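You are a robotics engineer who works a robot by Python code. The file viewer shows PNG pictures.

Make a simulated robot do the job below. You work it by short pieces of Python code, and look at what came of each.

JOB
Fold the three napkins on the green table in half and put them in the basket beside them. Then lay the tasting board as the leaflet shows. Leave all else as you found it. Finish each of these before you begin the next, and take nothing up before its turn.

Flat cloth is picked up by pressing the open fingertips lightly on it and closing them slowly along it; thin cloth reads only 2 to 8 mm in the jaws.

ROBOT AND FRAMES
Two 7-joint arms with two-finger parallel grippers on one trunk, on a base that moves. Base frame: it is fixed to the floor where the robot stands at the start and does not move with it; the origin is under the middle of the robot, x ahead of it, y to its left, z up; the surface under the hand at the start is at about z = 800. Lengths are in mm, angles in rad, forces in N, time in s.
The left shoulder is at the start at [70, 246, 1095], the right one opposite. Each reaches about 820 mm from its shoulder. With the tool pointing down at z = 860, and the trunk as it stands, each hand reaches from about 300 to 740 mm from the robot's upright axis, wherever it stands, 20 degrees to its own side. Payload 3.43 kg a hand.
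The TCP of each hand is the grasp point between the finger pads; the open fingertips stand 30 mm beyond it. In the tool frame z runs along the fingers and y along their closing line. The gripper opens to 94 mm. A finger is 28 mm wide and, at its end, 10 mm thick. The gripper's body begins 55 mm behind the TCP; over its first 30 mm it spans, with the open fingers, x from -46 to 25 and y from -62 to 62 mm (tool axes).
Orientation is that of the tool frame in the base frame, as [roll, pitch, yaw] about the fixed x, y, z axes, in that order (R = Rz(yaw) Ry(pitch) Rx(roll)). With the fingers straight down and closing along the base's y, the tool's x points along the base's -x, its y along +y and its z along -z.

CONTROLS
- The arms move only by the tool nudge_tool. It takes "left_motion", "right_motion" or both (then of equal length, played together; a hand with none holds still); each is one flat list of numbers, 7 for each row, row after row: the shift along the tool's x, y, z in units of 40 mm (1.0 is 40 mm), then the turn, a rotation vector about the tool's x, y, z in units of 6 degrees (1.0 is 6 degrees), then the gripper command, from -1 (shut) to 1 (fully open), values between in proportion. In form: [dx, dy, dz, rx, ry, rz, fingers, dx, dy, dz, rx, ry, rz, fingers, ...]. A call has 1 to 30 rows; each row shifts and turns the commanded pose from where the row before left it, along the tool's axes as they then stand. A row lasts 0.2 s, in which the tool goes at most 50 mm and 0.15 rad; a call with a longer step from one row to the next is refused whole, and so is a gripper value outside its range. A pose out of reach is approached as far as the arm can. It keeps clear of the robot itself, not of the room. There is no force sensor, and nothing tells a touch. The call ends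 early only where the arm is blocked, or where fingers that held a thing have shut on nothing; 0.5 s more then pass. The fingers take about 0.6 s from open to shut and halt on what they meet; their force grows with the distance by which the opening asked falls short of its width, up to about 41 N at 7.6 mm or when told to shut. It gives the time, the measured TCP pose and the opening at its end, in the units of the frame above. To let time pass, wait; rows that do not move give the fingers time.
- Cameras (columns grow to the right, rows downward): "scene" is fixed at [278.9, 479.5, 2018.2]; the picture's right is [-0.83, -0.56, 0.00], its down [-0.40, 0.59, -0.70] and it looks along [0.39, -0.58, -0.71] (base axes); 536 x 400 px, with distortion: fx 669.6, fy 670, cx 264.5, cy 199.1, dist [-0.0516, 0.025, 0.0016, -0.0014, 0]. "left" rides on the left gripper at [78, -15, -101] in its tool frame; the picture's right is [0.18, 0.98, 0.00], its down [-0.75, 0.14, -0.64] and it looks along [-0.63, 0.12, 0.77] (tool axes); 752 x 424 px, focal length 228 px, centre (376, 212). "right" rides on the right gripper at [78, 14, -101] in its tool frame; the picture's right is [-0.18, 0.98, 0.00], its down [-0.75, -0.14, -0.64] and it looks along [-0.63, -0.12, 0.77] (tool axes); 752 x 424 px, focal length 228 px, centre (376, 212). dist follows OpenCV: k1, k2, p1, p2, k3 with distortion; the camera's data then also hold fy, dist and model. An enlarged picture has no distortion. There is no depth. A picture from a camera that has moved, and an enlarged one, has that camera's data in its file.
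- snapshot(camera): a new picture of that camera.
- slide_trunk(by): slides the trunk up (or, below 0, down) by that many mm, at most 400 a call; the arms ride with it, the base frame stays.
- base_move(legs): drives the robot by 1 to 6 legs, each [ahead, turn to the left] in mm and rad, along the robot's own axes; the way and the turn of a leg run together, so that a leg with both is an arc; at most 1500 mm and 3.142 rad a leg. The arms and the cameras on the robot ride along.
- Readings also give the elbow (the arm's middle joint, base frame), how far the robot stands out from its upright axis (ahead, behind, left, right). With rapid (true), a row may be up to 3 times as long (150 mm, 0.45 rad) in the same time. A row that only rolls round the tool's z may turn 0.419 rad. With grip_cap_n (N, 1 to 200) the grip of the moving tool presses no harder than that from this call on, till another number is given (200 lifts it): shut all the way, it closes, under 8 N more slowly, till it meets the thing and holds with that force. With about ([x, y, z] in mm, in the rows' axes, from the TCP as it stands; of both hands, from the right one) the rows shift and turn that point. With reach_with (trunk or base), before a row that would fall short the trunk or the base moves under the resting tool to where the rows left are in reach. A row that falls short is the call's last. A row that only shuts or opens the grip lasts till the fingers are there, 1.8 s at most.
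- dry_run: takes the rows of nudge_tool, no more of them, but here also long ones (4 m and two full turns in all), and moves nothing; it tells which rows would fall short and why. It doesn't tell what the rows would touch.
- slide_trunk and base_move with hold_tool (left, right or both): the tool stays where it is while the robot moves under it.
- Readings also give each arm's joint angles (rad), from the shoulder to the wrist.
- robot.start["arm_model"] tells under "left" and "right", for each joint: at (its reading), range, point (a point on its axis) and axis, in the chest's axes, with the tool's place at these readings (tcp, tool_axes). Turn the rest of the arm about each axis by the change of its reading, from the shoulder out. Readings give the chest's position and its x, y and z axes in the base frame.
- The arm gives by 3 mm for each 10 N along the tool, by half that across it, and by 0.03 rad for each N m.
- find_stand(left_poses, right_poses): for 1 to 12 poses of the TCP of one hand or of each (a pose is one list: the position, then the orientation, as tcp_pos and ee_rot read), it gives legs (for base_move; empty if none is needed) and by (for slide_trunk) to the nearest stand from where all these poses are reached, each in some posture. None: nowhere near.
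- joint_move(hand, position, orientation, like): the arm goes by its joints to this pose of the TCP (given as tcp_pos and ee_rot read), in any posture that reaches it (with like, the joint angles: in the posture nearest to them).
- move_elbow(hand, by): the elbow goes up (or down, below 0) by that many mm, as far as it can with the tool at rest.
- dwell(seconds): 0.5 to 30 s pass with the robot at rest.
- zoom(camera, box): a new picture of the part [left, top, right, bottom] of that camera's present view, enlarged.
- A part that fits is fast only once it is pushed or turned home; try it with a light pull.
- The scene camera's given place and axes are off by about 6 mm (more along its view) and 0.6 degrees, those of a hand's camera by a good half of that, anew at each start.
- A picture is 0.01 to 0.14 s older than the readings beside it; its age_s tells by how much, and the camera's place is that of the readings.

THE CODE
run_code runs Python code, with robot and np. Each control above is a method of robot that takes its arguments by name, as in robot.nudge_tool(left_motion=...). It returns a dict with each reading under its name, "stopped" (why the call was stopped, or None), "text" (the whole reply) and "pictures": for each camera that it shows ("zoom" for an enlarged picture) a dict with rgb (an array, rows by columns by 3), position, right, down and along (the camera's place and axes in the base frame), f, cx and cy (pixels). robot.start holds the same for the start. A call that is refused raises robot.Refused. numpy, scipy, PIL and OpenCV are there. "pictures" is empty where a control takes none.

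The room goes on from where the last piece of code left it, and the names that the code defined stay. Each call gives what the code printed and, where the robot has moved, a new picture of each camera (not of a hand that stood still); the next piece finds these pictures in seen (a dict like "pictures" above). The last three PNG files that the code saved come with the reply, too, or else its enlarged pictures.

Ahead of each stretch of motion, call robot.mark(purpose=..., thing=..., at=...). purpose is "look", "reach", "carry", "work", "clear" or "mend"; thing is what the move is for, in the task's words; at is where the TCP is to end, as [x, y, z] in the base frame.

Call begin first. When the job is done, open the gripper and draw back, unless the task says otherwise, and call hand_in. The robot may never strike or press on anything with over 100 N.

Request:
begin()

```text
The code runs in /workdir/runs/start0.
time: 0.0
left_tcp_pos: [477.3, 45.3, 968.4]
left_ee_rot: [-3.14, -0.002, 3.14]
left_finger_gap: 94.0
left_joint angles: [2.599, 0.005, 0.508, 1.745, -0.003, -1.084, 0.913]
left_elbow: [242.0, 233.0, 1330.0]
right_tcp_pos: [392.8, -289.9, 955.8]
right_ee_rot: [-3.14, -0.003, 3.14]
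right_finger_gap: 94.0
right_joint angles: [2.974, -0.049, -0.077, 2.238, 0.281, -0.866, 0.12]
right_elbow: [147.0, -235.0, 1376.0]
trunk travel left (down, up): [-675.0, 165.0]
robot x, y, heading: [-1.2, -3.1, 0.003]
stands out: [540.0, 270.0, 310.0, 350.0]
chest position: [-0.1, -23.5, 1097.5]
chest axes: [[1.0, 0.0, 0.0001], [0.0, 0.9998, 0.0214], [-0.0001, -0.0214, 0.9998]]
at 0 s; pictures: scene, right, left
```

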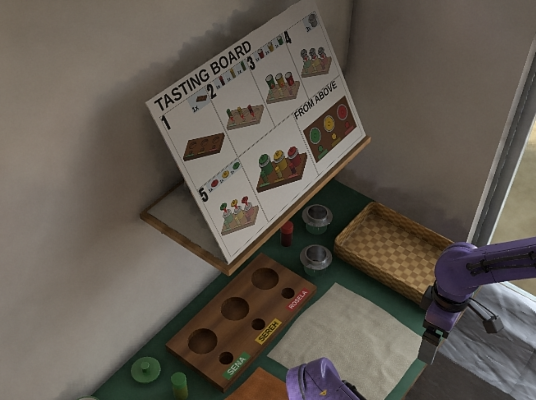

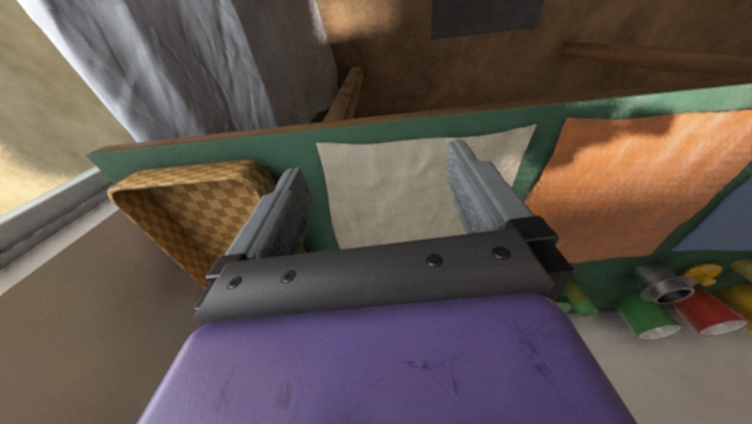

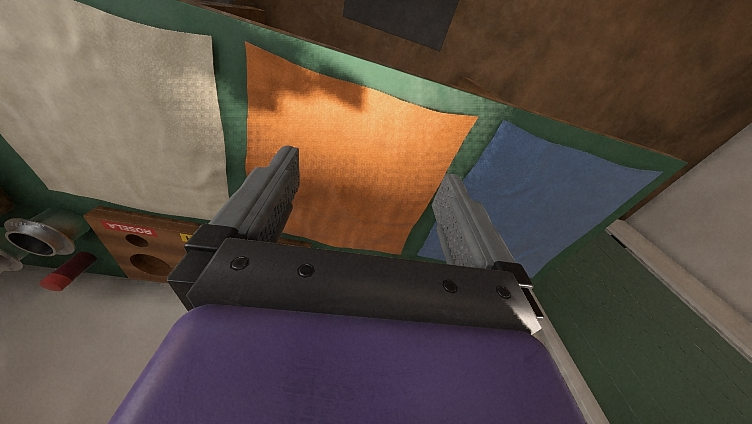

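```python
from PIL import Image
import cv2
def sv(pic,name,s=1):
    im=Image.fromarray(pic['rgb'] if isinstance(pic,dict) else pic)
    if s!=1: im=im.resize((int(im.width*s),int(im.height*s)),Image.LANCZOS)
    im.save(name)
print(robot.start.keys())
for k,p in robot.start['pictures'].items():
    print(k,{a:b for a,b in p.items() if a!='rgb'})
print(robot.start['arm_model'])
z=robot.zoom(camera='scene',box=[130,0,390,270])
print(z['text'])
zl=z['pictures']['zoom'];print(zl['rgb'].shape,{a:b for a,b in zl.items() if a!='rgb'})
sv(zl,'a.png',2)
z2=robot.zoom(camera='scene',box=[70,190,350,400])['pictures']['zoom'];sv(z2,'b.png',2)
z3=robot.zoom(camera='scene',box=[250,170,530,400])['pictures']['zoom'];sv(z3,'c.png',2)
```

```text
dict_keys(['stopped', 'text', 'time', 'left_tcp_pos', 'left_ee_rot', 'left_finger_gap', 'left_joint angles', 'left_elbow', 'right_tcp_pos', 'right_ee_rot', 'right_finger_gap', 'right_joint angles', 'right_elbow', 'trunk travel left (down, up)', 'robot x, y, heading', 'stands out', 'chest position', 'chest axes', 'pictures', 'arm_model'])
scene {'position': array([ 278.9,  479.5, 2018.2]), 'right': array([-0.8309, -0.5564,  0.    ]), 'down': array([-0.3961,  0.5915, -0.7023]), 'along': array([ 0.3908, -0.5835, -0.7119]), 'f': 669.6, 'cx': 264.5, 'cy': 199.1, 'fy': 670.0, 'dist': array([-0.0516,  0.025 ,  0.0016, -0.0014,  0.    ]), 'model': 'radial', 'age_s': 0.043}
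right {'position': array([ 315.1, -275.5, 1056.5]), 'right': array([ 0.185 ,  0.9827, -0.0014]), 'down': array([ 0.7547, -0.1412,  0.6407]), 'along': array([ 0.6294, -0.1196, -0.7679]), 'f': 228.0, 'cx': 376.0, 'cy': 212.0, 'age_s': 0.031}
left {'position': array([ 400.1,   30. , 1069.8]), 'right': array([-0.1833,  0.983 , -0.0015]), 'down': array([0.754 , 0.1416, 0.6414]), 'along': array([ 0.6308,  0.1164, -0.7672]), 'f': 228.0, 'cx': 376.0, 'cy': 212.0, 'age_s': 0.023}
{'left': {'at': [2.5981, 0.00489, 0.50737, 1.74498, -0.00419, -1.08333, 0.91281], 'range': [[-1.15192, 2.96706], [-0.40143, 2.56563], [-2.56563, 2.56563], [0.03491, 2.51327], [-2.86234, 2.86234], [-2.86234, 2.86234], [-3.00197, 3.00197]], 'point': [[70.1, 200.4, -6.5], [70.1, 269.6, -7.9], [115.1, 271.6, 66.4], [242.1, 261.7, 226.7], [330.5, 207.2, 187.3], [477.9, 95.3, 55.1], [477.8, 92.8, 0.1]], 'axis': [[0.0, -0.9998, 0.0214], [-0.8558, 0.0111, 0.5172], [-0.5173, -0.0233, -0.8555], [0.4136, 0.8684, -0.2737], [-0.6483, 0.4919, 0.5811], [-0.6847, -0.5056, 0.5249], [0.0021, 0.045, 0.999]], 'slides': [False, False, False, False, False, False, False], 'tcp': [477.5, 86.7, -134.7], 'tool_axes': [[-1.0, 0.0012, 0.002], [0.0011, 0.999, -0.045], [-0.0021, -0.045, -0.999]]}, 'right': {'at': [2.97387, -0.048, -0.07697, 2.23716, 0.28187, -0.86533, 0.1199], 'range': [[-1.15192, 2.96706], [-0.40143, 2.56563], [-2.56563, 2.56563], [0.03491, 2.51327], [-2.86234, 2.86234], [-2.86234, 2.86234], [-3.00197, 3.00197]], 'point': [[70.1, -153.6, 1.1], [70.1, -222.8, 2.6], [84.6, -216.8, 88.0], [147.6, -205.2, 282.6], [241.3, -216.4, 223.9], [393.7, -240.4, 56.8], [393.5, -242.9, 1.9]], 'axis': [[0.0, -0.9998, 0.0214], [0.9859, -0.0036, -0.167], [0.1669, 0.0691, 0.9836], [0.0677, 0.9944, -0.0814], [0.6701, -0.1058, -0.7347],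 [0.1008, -0.8811, -0.462], [-0.0035, -0.0442, -0.999]], 'slides': [False, False, False, False, False, False, False], 'tcp': [393.0, -248.8, -133.0], 'tool_axes': [[-1.0, 0.0013, 0.0034], [0.0011, 0.999, -0.0443], [-0.0035, -0.0442, -0.999]]}}
1.46 times; it has an f, cx and cy of its own
(396, 536, 3) {'position': array([ 278.9,  479.5, 2018.2]), 'right': array([-0.8309, -0.5564,  0.    ]), 'down': array([-0.3961,  0.5915, -0.7023]), 'along': array([ 0.3908, -0.5835, -0.7119]), 'f': 975.2, 'cx': 274.3, 'cy': 292.1, 'age_s': 0.043}
at 0 s; pictures: a.png, b.png, c.png
```

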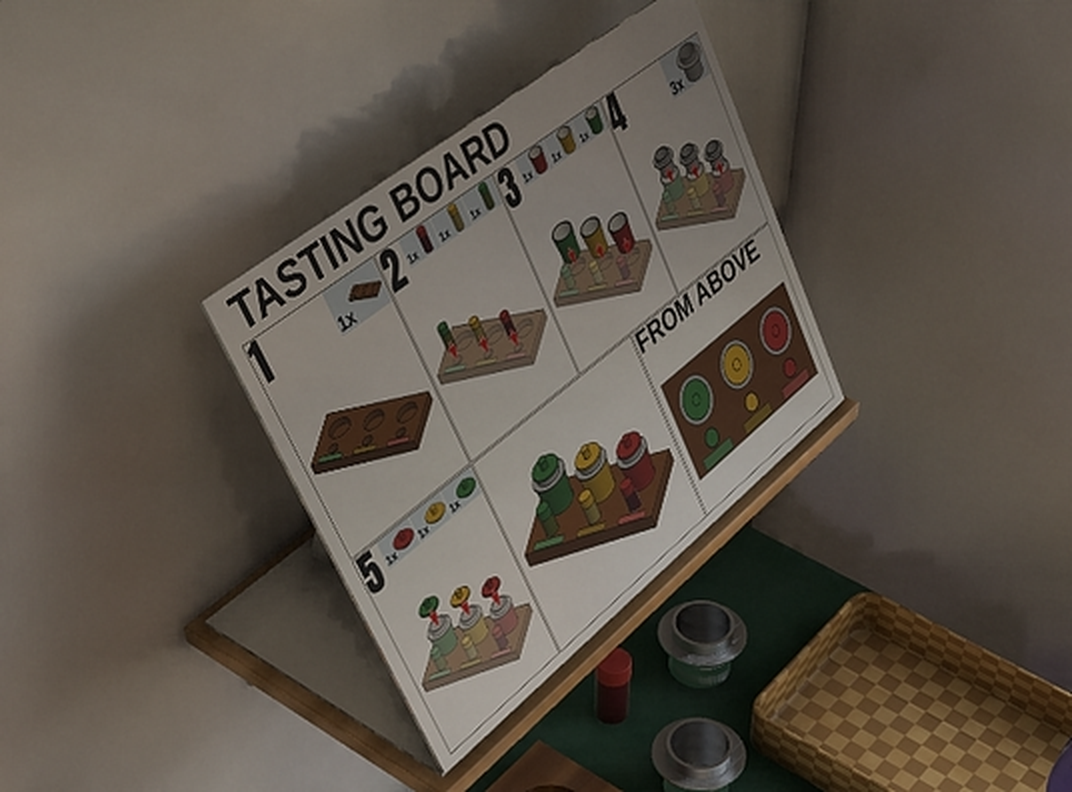

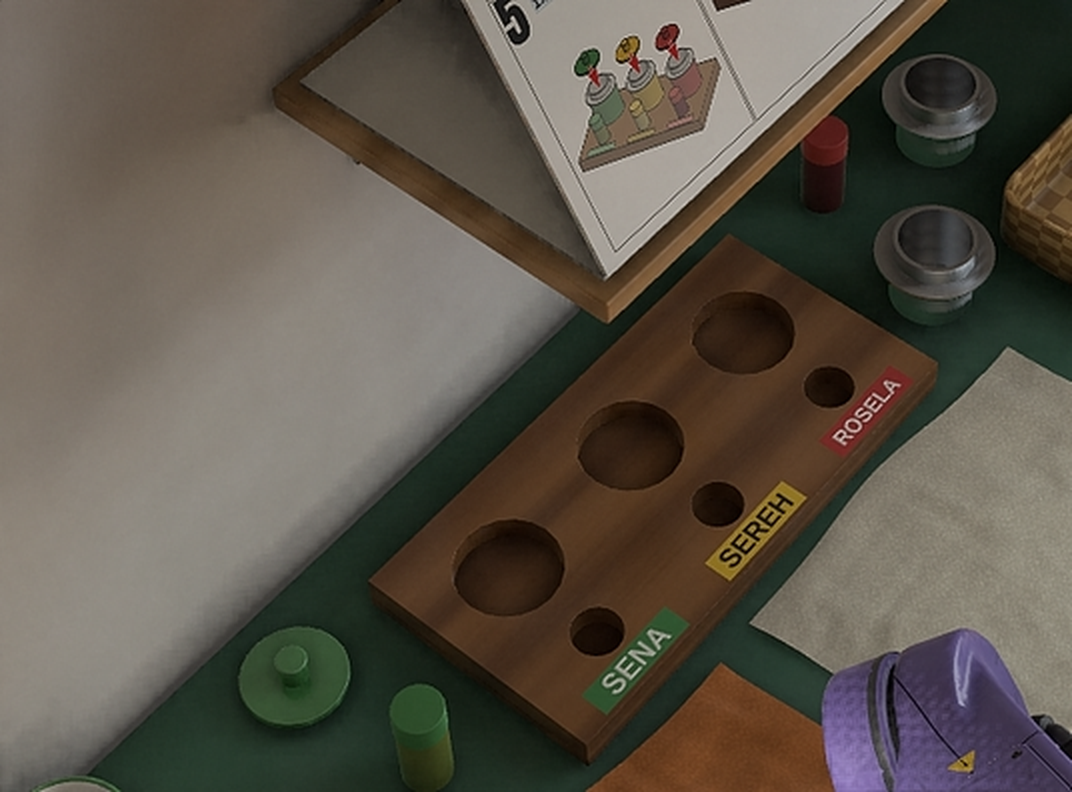

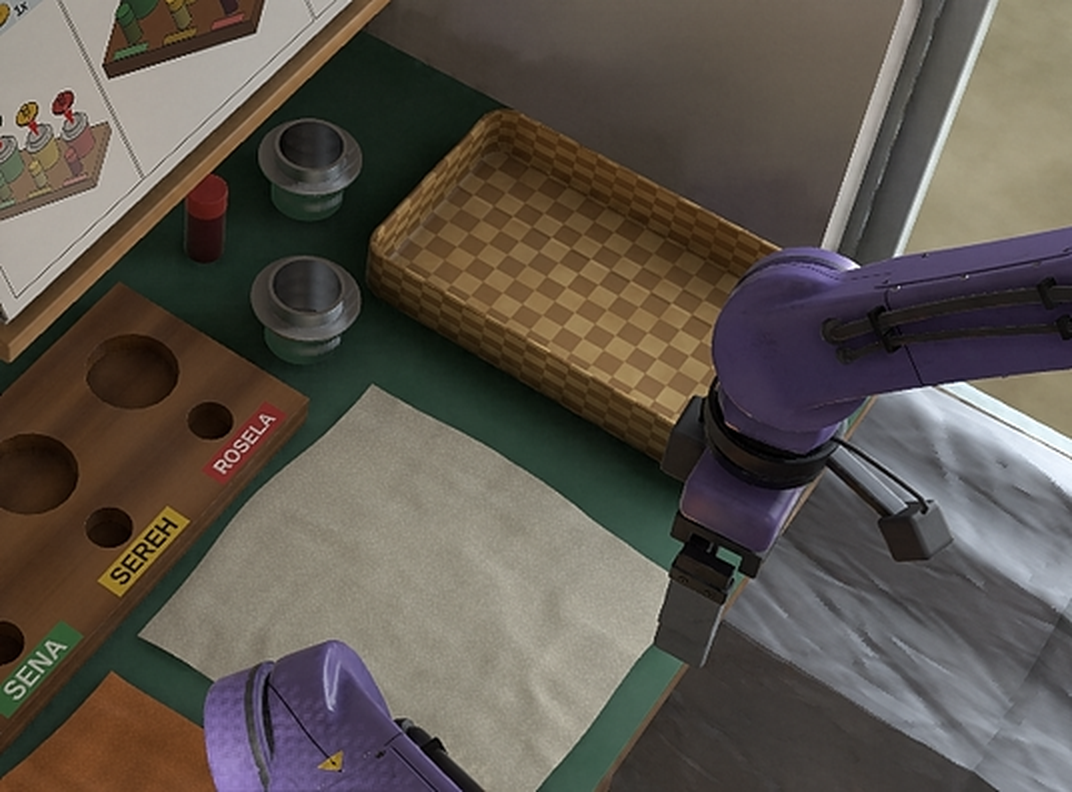

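```python
def zoom(cam,box,name=None,s=2):
    z=robot.zoom(camera=cam,box=box)['pictures']['zoom']
    if name: sv(z,name,s)
    return z
zoom('scene',[190,60,290,140],'a.png')
zoom('scene',[250,10,350,110],'b.png')
zoom('scene',[245,100,365,200],'c.png')
```

```text
at 0 s; pictures: a.png, b.png, c.png
```

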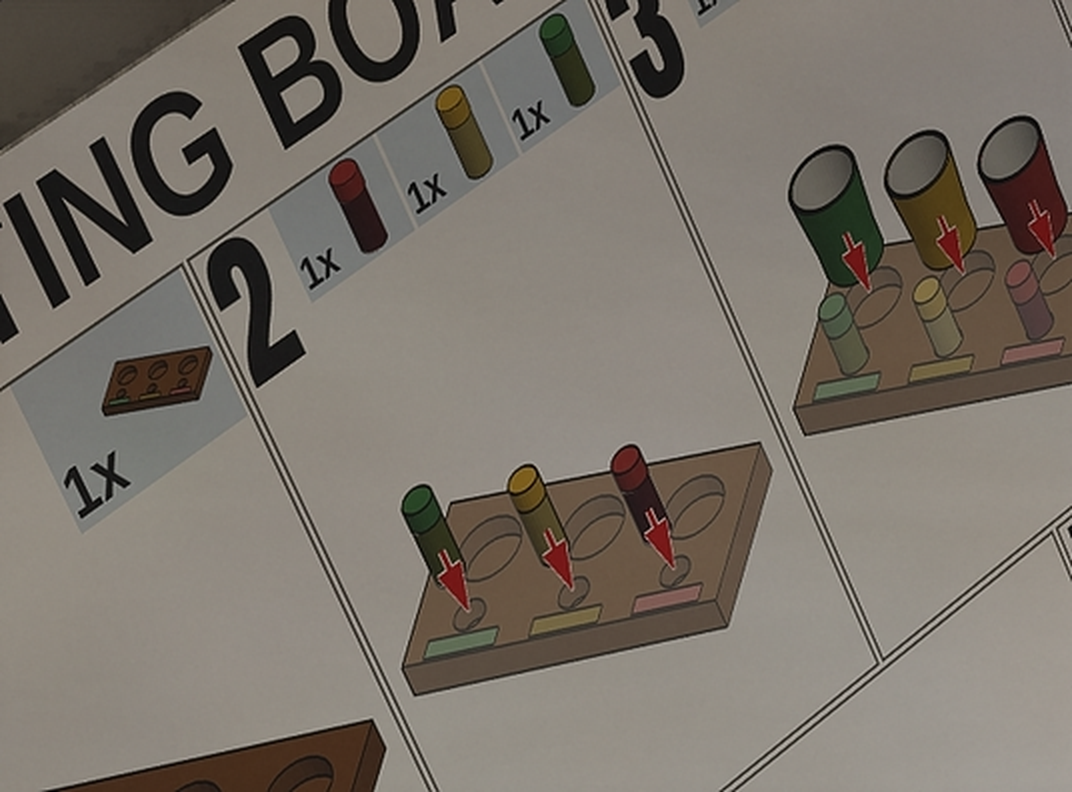

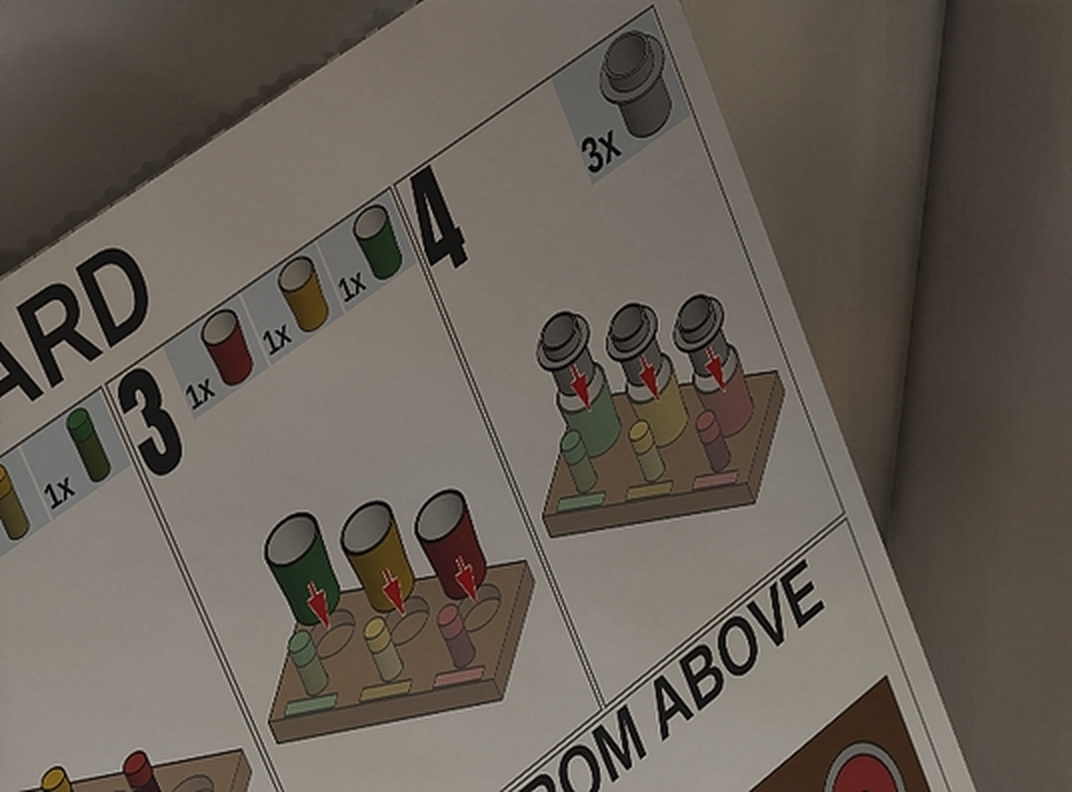

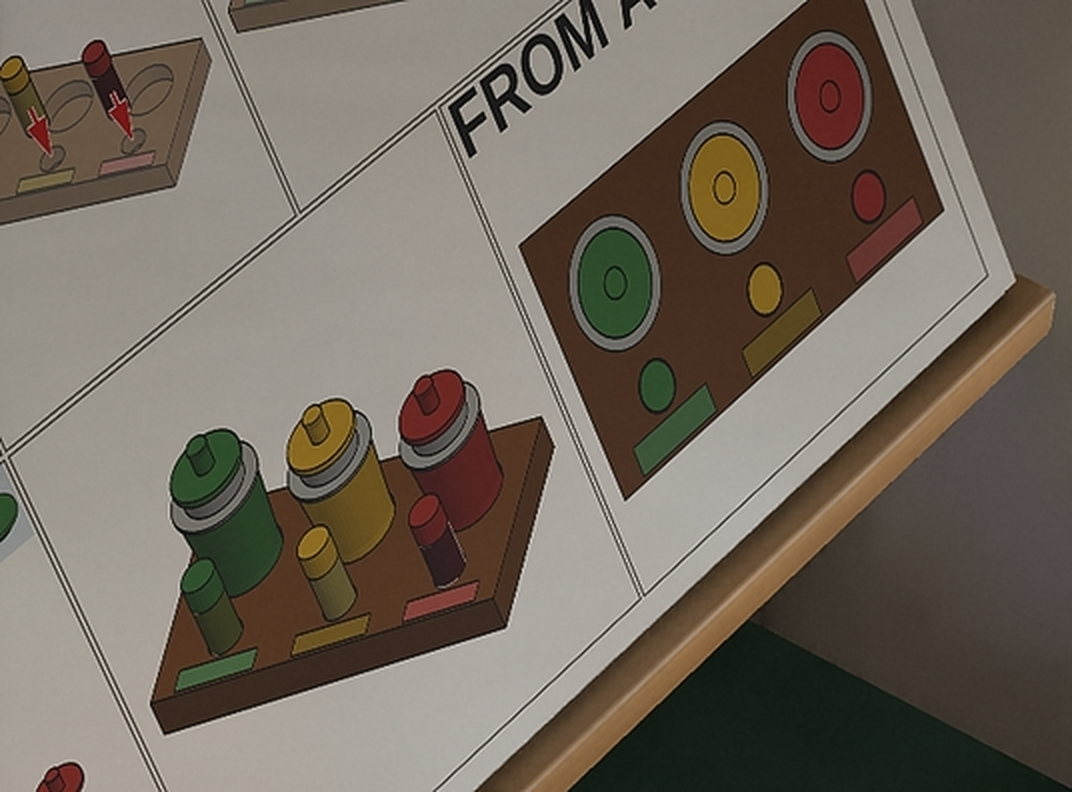

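```python
zoom('scene',[190,165,290,245],'a.png')
zoom('right',[540,220,752,360],'b.png',1.5)
zoom('left',[0,170,240,310],'c.png',1.5)
```

```text
at 0 s; pictures: a.png, b.png, c.png
```

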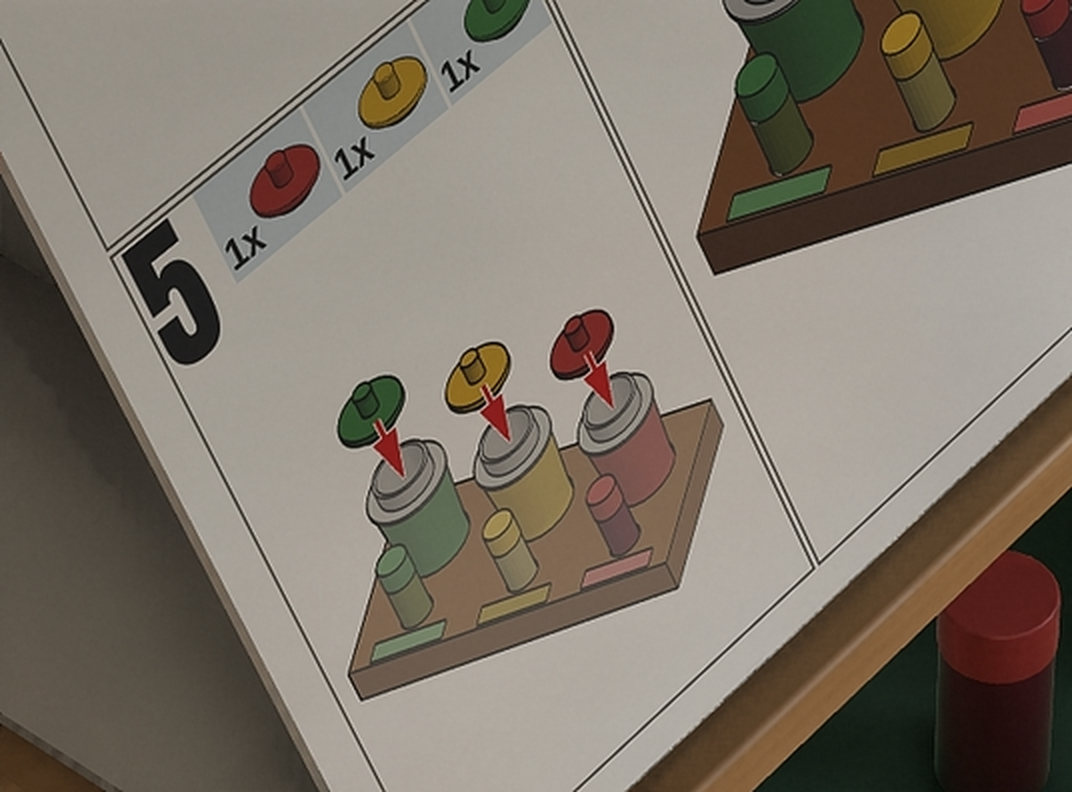

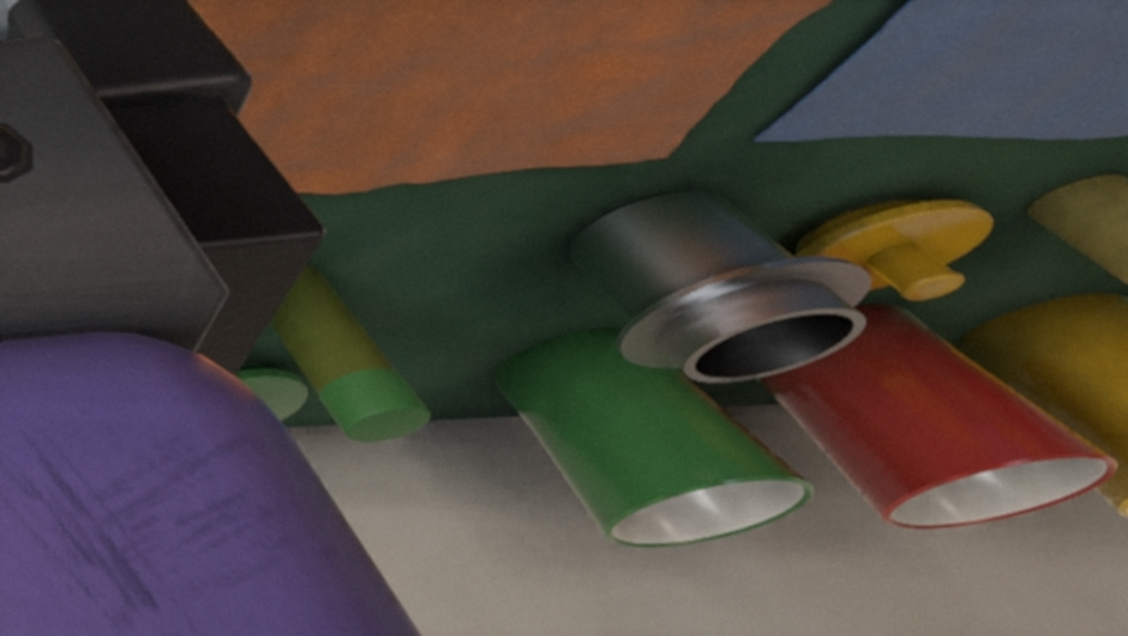

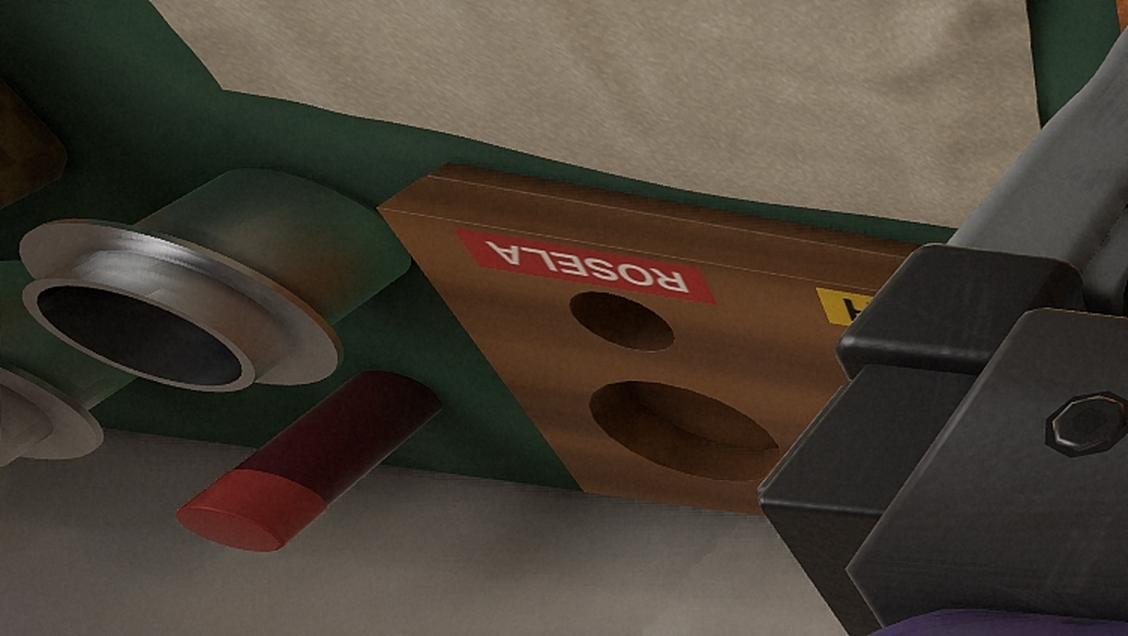

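```python
from scipy.spatial.transform import Rotation as Rot
from scipy.optimize import least_squares
from PIL import ImageDraw
def proj(p,P):
    P=np.asarray(P,float); d=P-np.array(p['position'])
    x=d@np.array(p['right']); y=d@np.array(p['down']); z=d@np.array(p['along'])
    z=np.where(z>1e-3,z,1e-3)
    x=x/z;y=y/z
    if p.get('dist') is not None:
        k1,k2,p1,p2,k3=p['dist']; r2=x*x+y*y; rad=1+k1*r2+k2*r2*r2+k3*r2**3
        x,y=x*rad+2*p1*x*y+p2*(r2+2*x*x), y*rad+p1*(r2+2*y*y)+2*p2*x*y
    return np.stack([p['f']*x+p['cx'],p.get('fy',p['f'])*y+p['cy']],-1)
def ray(p,u,v):
    if p.get('dist') is not None:
        K=np.array([[p['f'],0,p['cx']],[0,p.get('fy',p['f']),p['cy']],[0,0,1]])
        x,y=cv2.undistortPoints(np.array([[[u,v]]],float),K,np.array(p['dist']))[0,0]
    else: x=(u-p['cx'])/p['f'];y=(v-p['cy'])/p['f']
    d=x*np.array(p['right'])+y*np.array(p['down'])+np.array(p['along'])
    return np.array(p['position'],float),d/np.linalg.norm(d)
def onz(p,u,v,z):
    o,d=ray(p,u,v); return o+d*(z-o[2])/d[2]
def tri(*obs):
    A=np.zeros((3,3));b=np.zeros(3);rs=[]
    for p,u,v in obs:
        o,d=ray(p,u,v);M=np.eye(3)-np.outer(d,d);A+=M;b+=M@o;rs.append((o,M))
    X=np.linalg.solve(A,b)
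    return X,[round(float(np.linalg.norm(M@(X-o))),1) for o,M in rs]
def ortho(p,z,x0,x1,y0,y1,s=1.0,grid=50,name=None,gain=1.0):
    # up = +x, left = +y
    H=int((x1-x0)*s);W=int((y1-y0)*s)
    X=x1-(np.arange(H)+.5)/s;Y=y1-(np.arange(W)+.5)/s
    XX,YY=np.meshgrid(X,Y,indexing='ij')
    uv=proj(p,np.stack([XX,YY,np.full_like(XX,z)],-1)).astype(np.float32)
    im=cv2.remap(p['rgb'],uv[...,0],uv[...,1],cv2.INTER_CUBIC)
    im=np.clip(im*gain,0,255).astype(np.uint8)
    im=Image.fromarray(im);d=ImageDraw.Draw(im,'RGBA')
    if grid:
        for x in range(int(np.ceil(x0/grid)*grid),int(x1)+1,grid):
            r=(x1-x)*s;d.line([0,r,W,r],fill=(255,255,255,70));d.text((2,r),str(x),fill=(255,255,0))
        for y in range(int(np.ceil(y0/grid)*grid),int(y1)+1,grid):
            c=(y1-y)*s;d.line([c,0,c,H],fill=(255,255,255,70));d.text((c+2,2),str(y),fill=(255,255,0))
    if name: im.save(name)
    return im
S0=robot.start['pictures']
ortho(S0['scene'],800,250,1000,-750,650,1.0,name='a.png',gain=1.5)
ortho(S0['left'],800,250,1000,-750,650,1.0,name='b.png',gain=1.3)
ortho(S0['right'],800,250,1000,-750,650,1.0,name='c.png',gain=1.3)
```

```text
at 0 s; pictures: a.png, b.png, c.png
```

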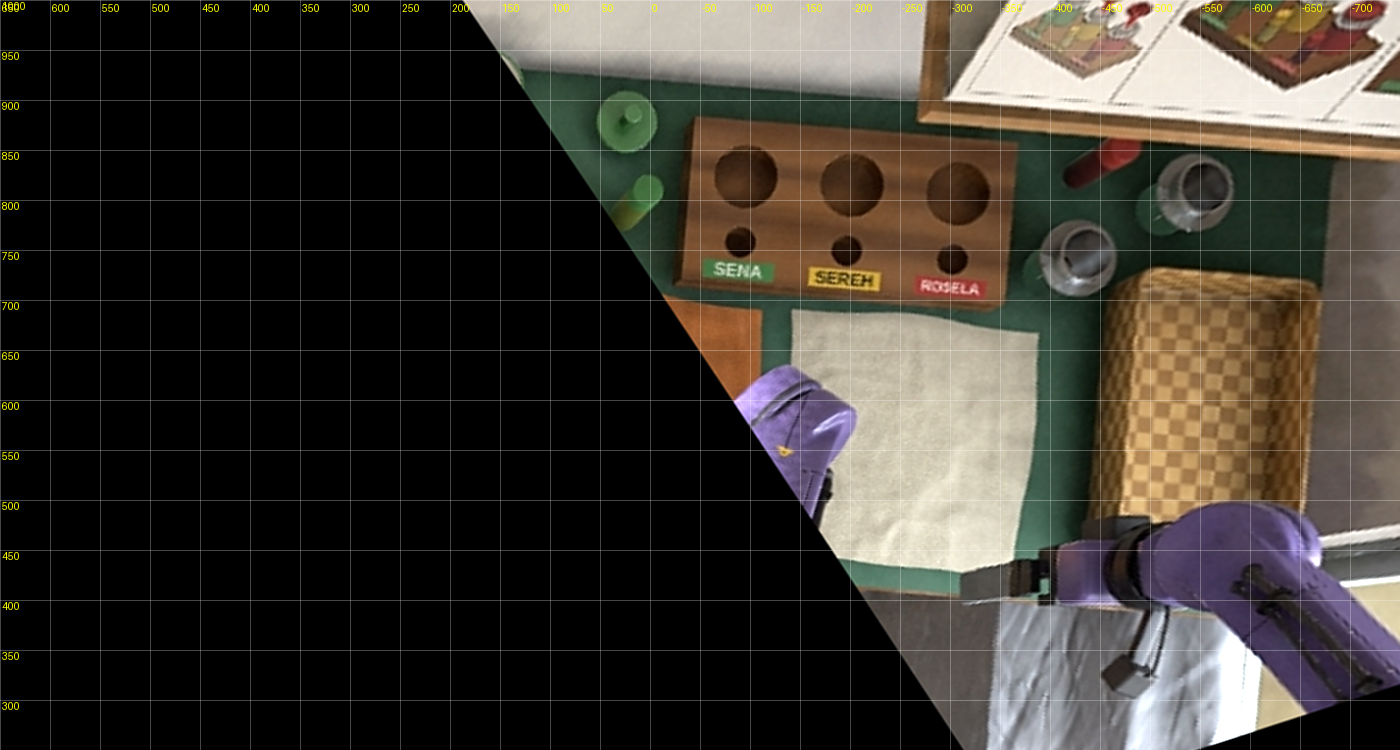

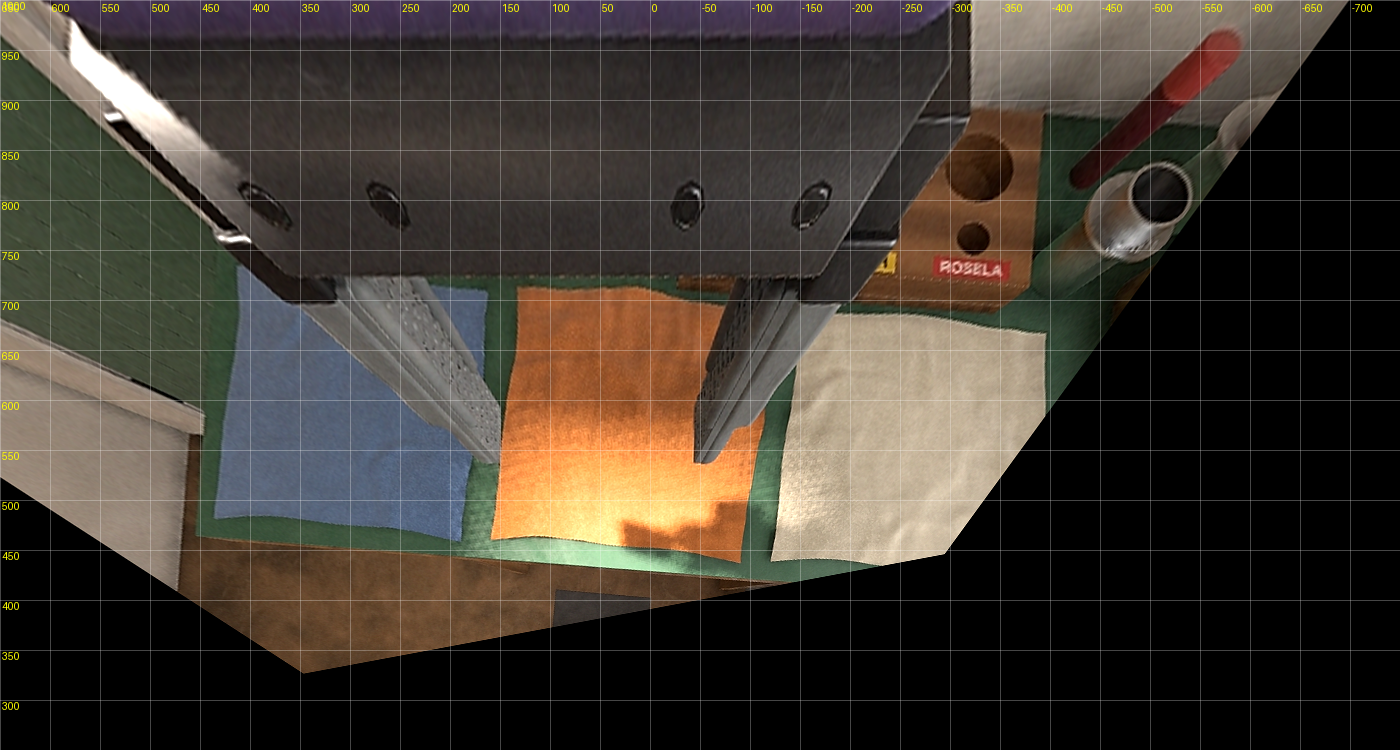

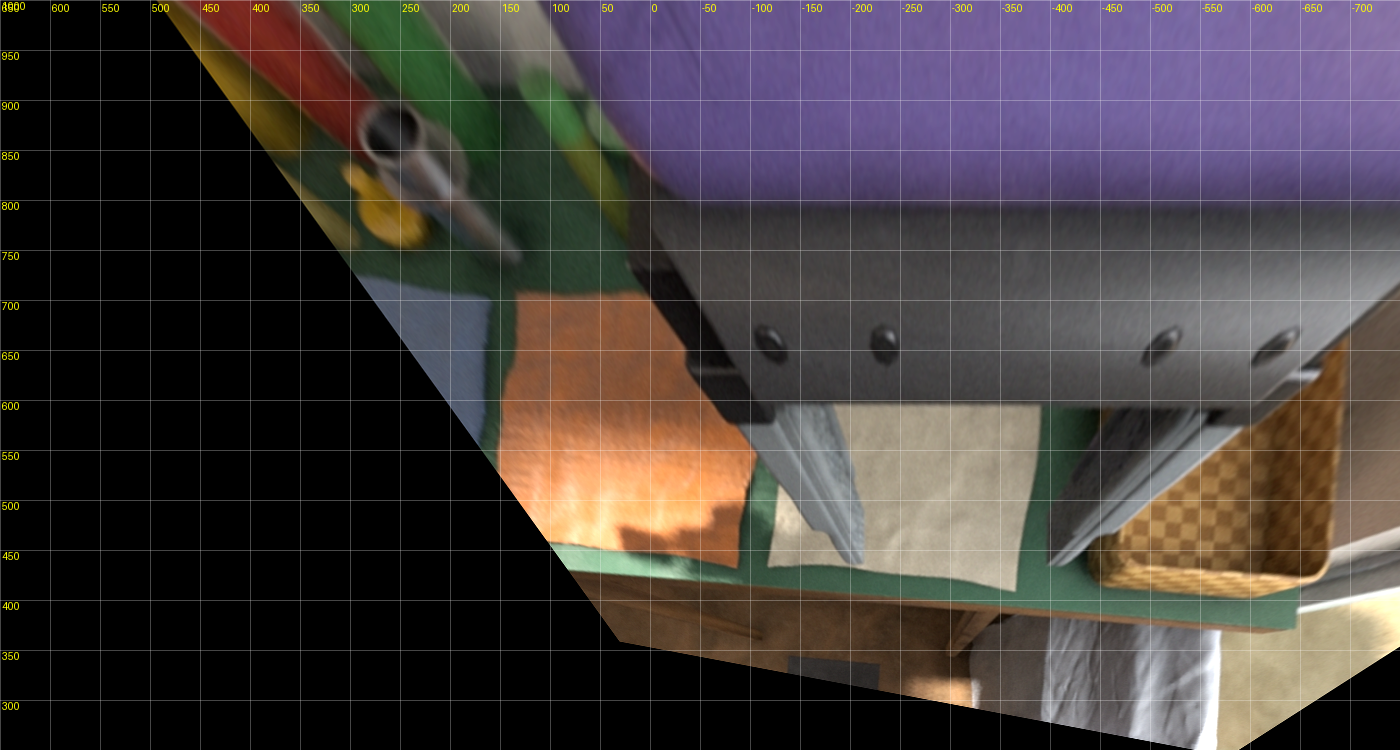

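```python
zR1=zoom('right',[70,110,330,300],'a.png',1.5)
zR2=zoom('right',[300,20,700,200],'b.png',1.5)
zL1=zoom('left',[150,0,550,200],'c.png',1.5)
print(zR1['rgb'].shape)
print('legs',onz(S0['right'],357,70,0),onz(S0['right'],565,47,0))
print('mat',[onz(S0['right'],*q,0).round() for q in [(432,38),(541,27)]],[onz(S0['left'],*q,0).round() for q in [(343,15),(442,51)]])
# wall line from table back edge in scene
a=onz(S0['scene'],93,395,800);b=onz(S0['scene'],215,276,800);print(a,b)
n=np.array([np.cos(-0.083),np.sin(-0.083),0])
o,d=ray(S0['scene'],140,215);t=((a-o)@n)/(d@n);P=o+t*d;print('shelf back',P)
print('shelf front',onz(S0['scene'],229,270,P[2]),onz(S0['scene'],371,137,P[2]))
```

```text
(424, 752, 3)
legs [ 445.44114136 -378.3156854     0.        ] [517.86880008 407.72786435   0.        ]
mat [array([398., -83.,   0.]), array([439., 303.,   0.])] [array([405., -90.,   0.]), array([440., 294.,   0.])]
[926.67065402 125.90809151 800.        ] [ 904.13827783 -249.81975028  800.        ]
shelf back [ 910.42111609  -69.4196967  1159.88987765]
shelf front [ 707.85779142  -56.97024281 1159.88987765] [ 670.62268143 -485.8357413  1159.88987765]
at 0 s; pictures: a.png, b.png, c.png
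```

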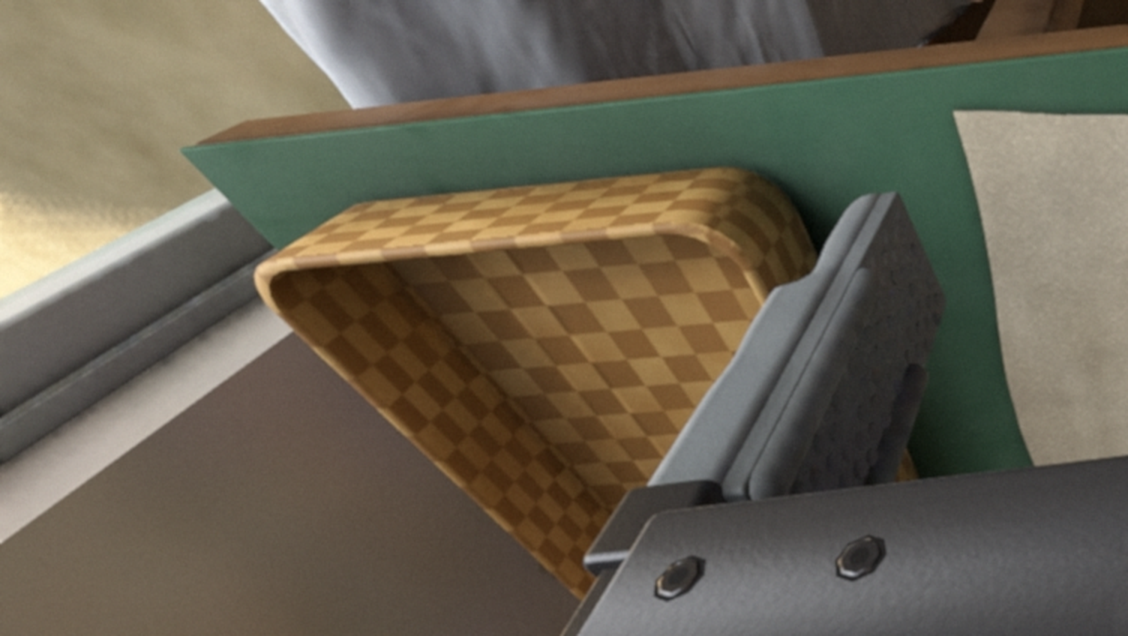

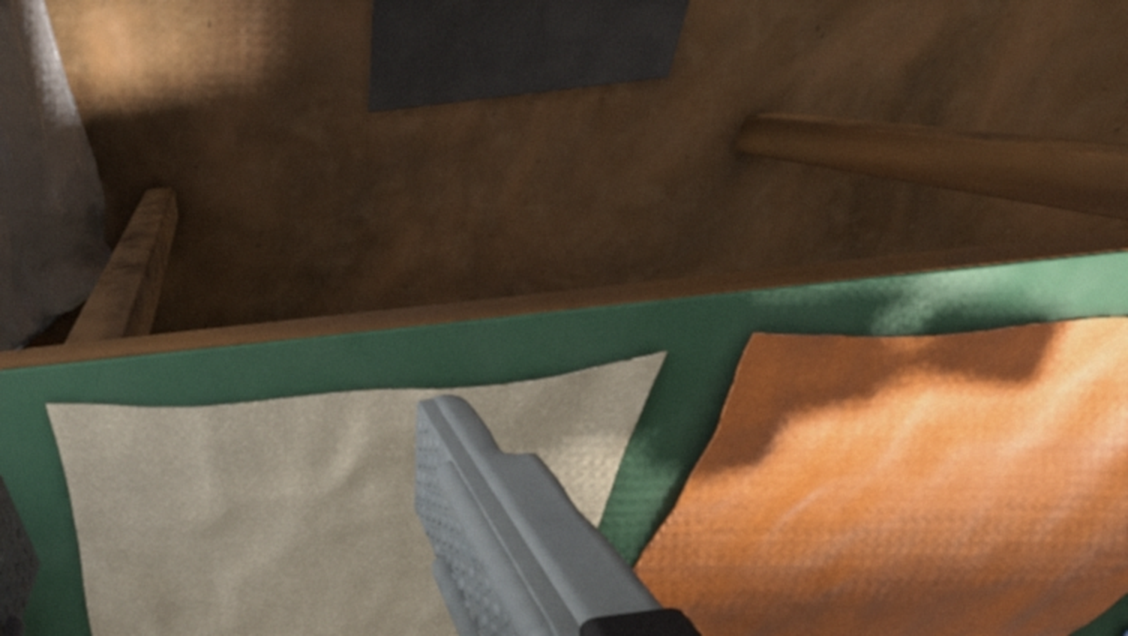

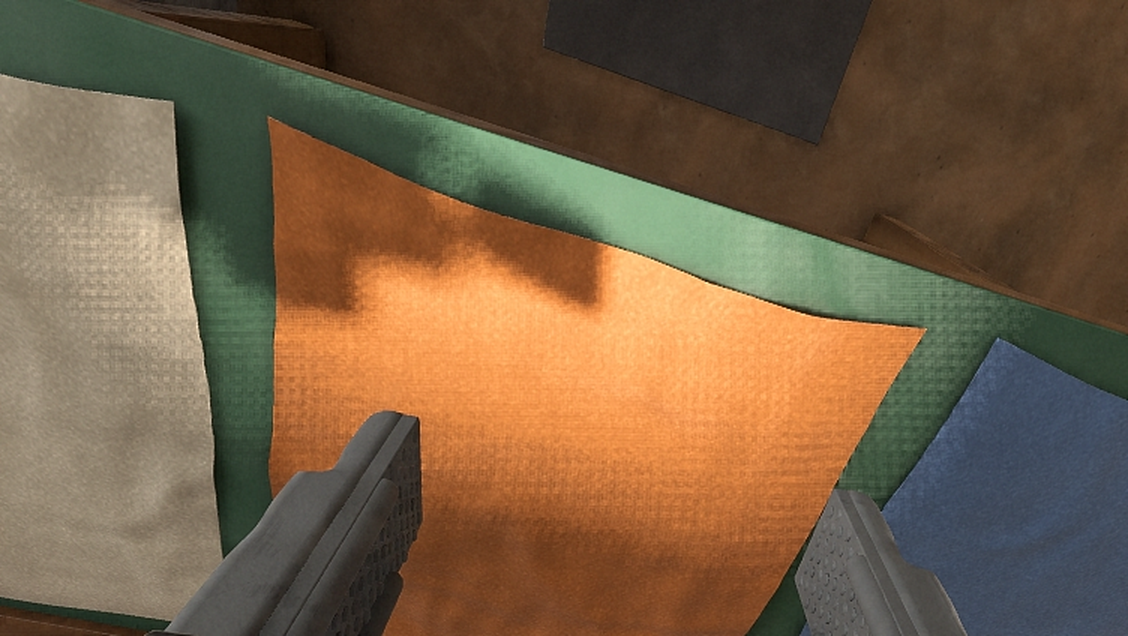

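```python
k=1.5
print('white near-left',tri((zR2,666/k,352/k),(zL1,173/k,101/k)))
print('orange near-right',tri((zR2,751/k,334/k),(zL1,268/k,117/k)))
zb=z2; zc=z3
zLb=zoom('left',[0,170,240,310]); zRb=zoom('right',[540,220,752,360])
print('white far-right',tri((zc,372/2,384/2),(zLb,221/k,90/k)))
print('board front right top',tri((zb,937/2,362/2),(zLb,378/k,208/k)))
print('rosela small hole',tri((zb,829/2,387/2),(zLb,622/k,321/k)))
print('rosela big hole',tri((zb,743/2,333/2),(zLb,684/k,430/k)))
print('red vial top',tri((zc,207/2,190/2),(zLb,230/k,525/k)))
print('strainer1 top',tri((zc,307/2,284/2),(zLb,138/k,335/k)))
print('green vial top',tri((zb,418/2,709/2),(zRb,388/k,424/k)))
for z in (840,850,860):
    print(z,'basket rim near',[onz(zR1,u/k,v/k,z).round() for u,v in [(256,275),(300,252),(680,224),(735,245),(575,590)]])
    print('   far',[onz(zc,u/2,v/2,z).round() for u,v in [(370,243),(385,262),(670,425),(385,218),(485,115),(515,113),(780,250)]])
print('basket foot',[onz(zR1,u/k,v/k,800).round() for u,v in [(358,203),(720,167),(790,200),(812,260)]],[onz(zc,u/2,v/2,800).round() for u,v in [(372,290),(400,315),(660,465)]])
print('table corners',onz(zR1,182/k,149/k,800),onz(S0['left'],686,161,800),onz(zc,365/2,32/2,800))
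zoom('scene',[325,190,475,315],'a.png')
zL2=zoom('left',[400,80,752,290],'b.png',1.5)
```

```text
white near-left (array([ 436.10366342, -118.53115357,  801.41742749]), [2.5, 2.5])
orange near-right (array([434.73547862, -88.36594715, 801.66703378]), [2.5, 2.5])
white far-right (array([ 661.5675703 , -383.71105417,  807.23513395]), [1.8, 1.8])
board front right top (array([ 684.64530054, -337.48601264,  826.10082127]), [1.8, 1.8])
rosela small hole (array([ 728.51340196, -287.93753768,  824.94034531]), [2.2, 2.2])
rosela big hole (array([ 793.12863799, -294.53021174,  823.63353654]), [2.8, 2.8])
red vial top (array([ 820.14576645, -426.19855481,  863.53877447]), [1.9, 1.9])
strainer1 top (array([ 723.41162436, -398.59582029,  854.87588028]), [2.0, 2.0])
green vial top (array([782.12993275,  25.84087104, 858.31163797]), [0.9, 0.9])
840 basket rim near [array([ 406., -608.,  840.]), array([ 401., -585.,  840.]), array([ 415., -452.,  840.]), array([ 426., -439.,  840.]), array([ 600., -629.,  840.])]
   far [array([ 713., -464.,  840.]), array([ 696., -454.,  840.]), array([ 479., -436.,  840.]), array([ 716., -489.,  840.]), array([ 705., -616.,  840.]), array([ 688., -630.,  840.]), array([ 478., -614.,  840.])]
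850 basket rim near [array([ 402., -593.,  850.]), array([ 397., -570.,  850.]), array([ 410., -444.,  850.]), array([ 420., -431.,  850.]), array([ 587., -612.,  850.])]
   far [array([ 710., -456.,  850.]), array([ 693., -446.,  850.]), array([ 477., -428.,  850.]), array([ 712., -481.,  850.]), array([ 701., -607.,  850.]), array([ 684., -621.,  850.]), array([ 476., -604.,  850.])]
860 basket rim near [array([ 398., -577.,  860.]), array([ 393., -556.,  860.]), array([ 406., -436.,  860.]), array([ 415., -424.,  860.]), array([ 574., -596.,  860.])]
   far [array([ 706., -448.,  860.]), array([ 689., -438.,  860.]), array([ 475., -421.,  860.]), array([ 709., -473.,  860.]), array([ 698., -598.,  860.]), array([ 681., -611.,  860.]), array([ 474., -595.,  860.])]
basket foot [array([ 402., -600.,  800.]), array([ 414., -457.,  800.]), array([ 431., -438.,  800.]), array([ 458., -442.,  800.])] [array([ 706., -459.,  800.]), array([ 679., -450.,  800.]), array([ 477., -434.,  800.])]
table corners [ 371.40637288 -644.5621112   800.        ] [463.03933108 450.12918183 800.        ] [ 838.18409894 -681.73919352  800.        ]
at 0 s; pictures: a.png, b.png
```

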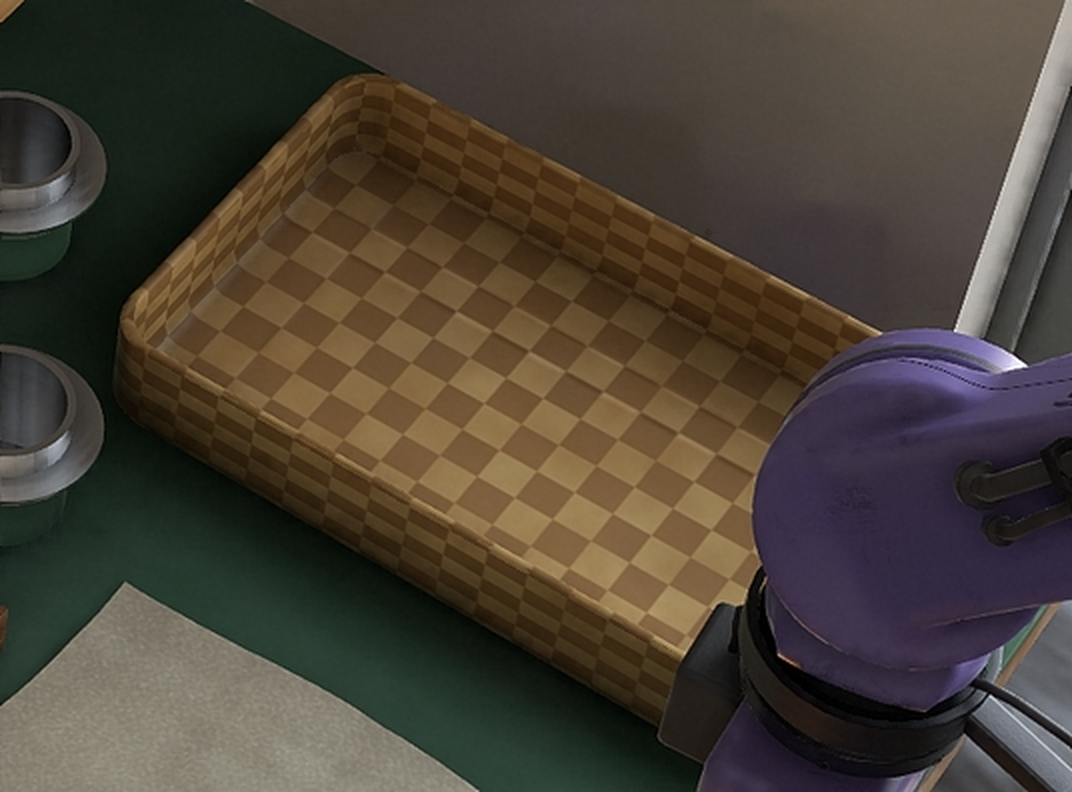

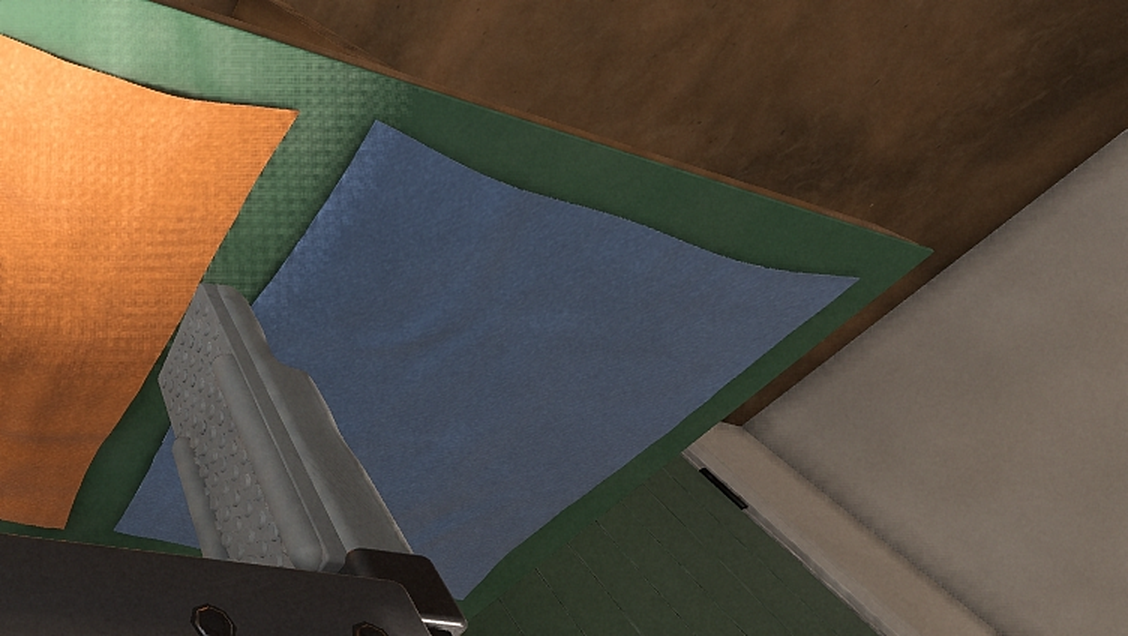

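```python
print('left wall floor',onz(zL2,1128/k,130/k,0),onz(zL2,745/k,425/k,0))
for q in [(352,5),(346,70)]:
    o,d=ray(S0['scene'],*q);t=((a-o)@n)/(d@n);print('corner',o+t*d)
# door frame vertical line
def vline(obs):
    A=[];b=[]
    for p,u,v in obs:
        o,d=ray(p,u,v);nn=np.array([-d[1],d[0]]);nn/=np.linalg.norm(nn);A.append(nn);b.append(nn@o[:2])
    return np.linalg.lstsq(np.array(A),np.array(b),rcond=None)[0]
print('frame',vline([(zc,820/2,248/2),(zc,900/2,2/2),(zR1,2/k,543/k),(zR1,290/k,335/k)]))
print('floor right', [onz(S0['right'],u,v,0).round() for u,v in [(135,140),(20,0),(318,0),(338,70),(330,108),(230,0),(280,125)]])
print('scene floor',[onz(S0['scene'],u,v,0).round() for u,v in [(495,272),(536,293),(440,340),(520,395),(536,345)]])
AM=robot.start['arm_model']
def fk(side,q,full=False):
    m=AM[side];T=np.eye(4);pts=[];axs=[]
    for i in range(7):
        p=np.array(m['point'][i]);ax=np.array(m['axis'][i]);ax=ax/np.linalg.norm(ax)
        pts.append(T[:3,:3]@p+T[:3,3]);axs.append(T[:3,:3]@ax)
        R=Rot.from_rotvec(ax*(q[i]-m['at'][i])).as_matrix();A=np.eye(4);A[:3,:3]=R;A[:3,3]=p-R@p;T=T@A
    P=T[:3,:3]@np.array(m['tcp'])+T[:3,3];R=T[:3,:3]@np.array(m['tool_axes']).T
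    return (P,R,np.array(pts),np.array(axs)) if full else (P,R)
for s in ('left','right'):
    P,R,pts,axs=fk(s,robot.start[s+'_joint angles'],True)
    C=np.array(robot.start['chest axes']).T;c=np.array(robot.start['chest position'])
    print(s,C@P+c);print((pts@C.T+c).round())
    print(np.linalg.norm(pts[3]-pts[1]),np.linalg.norm(pts[5]-pts[3]),np.linalg.norm(P-pts[5]))
import inspect
print([m for m in dir(robot) if not m.startswith('_')])
```

```text
left wall floor [ 435.64005207 1794.08823389    0.        ] [1057.0406463  1748.85695246    0.        ]
corner [ 855.81930632 -725.76148212 1281.30414666]
corner [ 855.64232463 -727.88889295 1110.17995382]
frame [ 475.74153884 -753.83313328]
floor right [array([  528., -1490.,     0.]), array([   35., -1457.,     0.]), array([ 223., -460.,    0.]), array([ 431., -452.,    0.]), array([ 562., -528.,    0.]), array([ 167., -754.,    0.]), array([ 590., -776.,    0.])]
scene floor [array([  431., -1342.,     0.]), array([  265., -1332.,     0.]), array([ 485., -940.,    0.]), array([ 176., -890.,   -0.]), array([  193., -1109.,    -0.])]
left [477.26449475  65.75616981 965.16999314]
[[  70.  177. 1095.]
 [  70.  246. 1095.]
 [ 115.  247. 1170.]
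 [ 242.  233. 1330.]
 [ 330.  180. 1289.]
 [ 478.   70. 1155.]
 [ 478.   69. 1100.]]
291.00441516887145 335.7635509444315 189.9951578338453
right [ 392.46266998 -269.60780492  959.10325802]
[[  70. -177. 1095.]
 [  70. -246. 1095.]
 [  84. -242. 1181.]
 [ 147. -234. 1376.]
 [ 241. -244. 1317.]
 [ 393. -265. 1149.]
 [ 393. -266. 1094.]]
291.06014841963776 335.8420563077574 189.9870785066891
['Refused', 'start']
at 0 s; pictures: none, as the robot has not moved
```

```python
zS=zoom('scene',[380,250,536,400],'a.png')
zR3=zoom('right',[0,0,380,215],'b.png',1.5)
ortho(S0['scene'],620,0,700,-1000,-200,1.2,name=None,gain=1.5)
A=ortho(S0['scene'],620,100,700,-900,-250,1.1,gain=1.5);B=ortho(S0['right'],620,100,700,-900,-250,1.1,gain=1.2)
Image.fromarray(np.hstack([np.array(A),np.array(B)])).save('c.png')
```

```text
at 0 s; pictures: a.png, b.png, c.png
```

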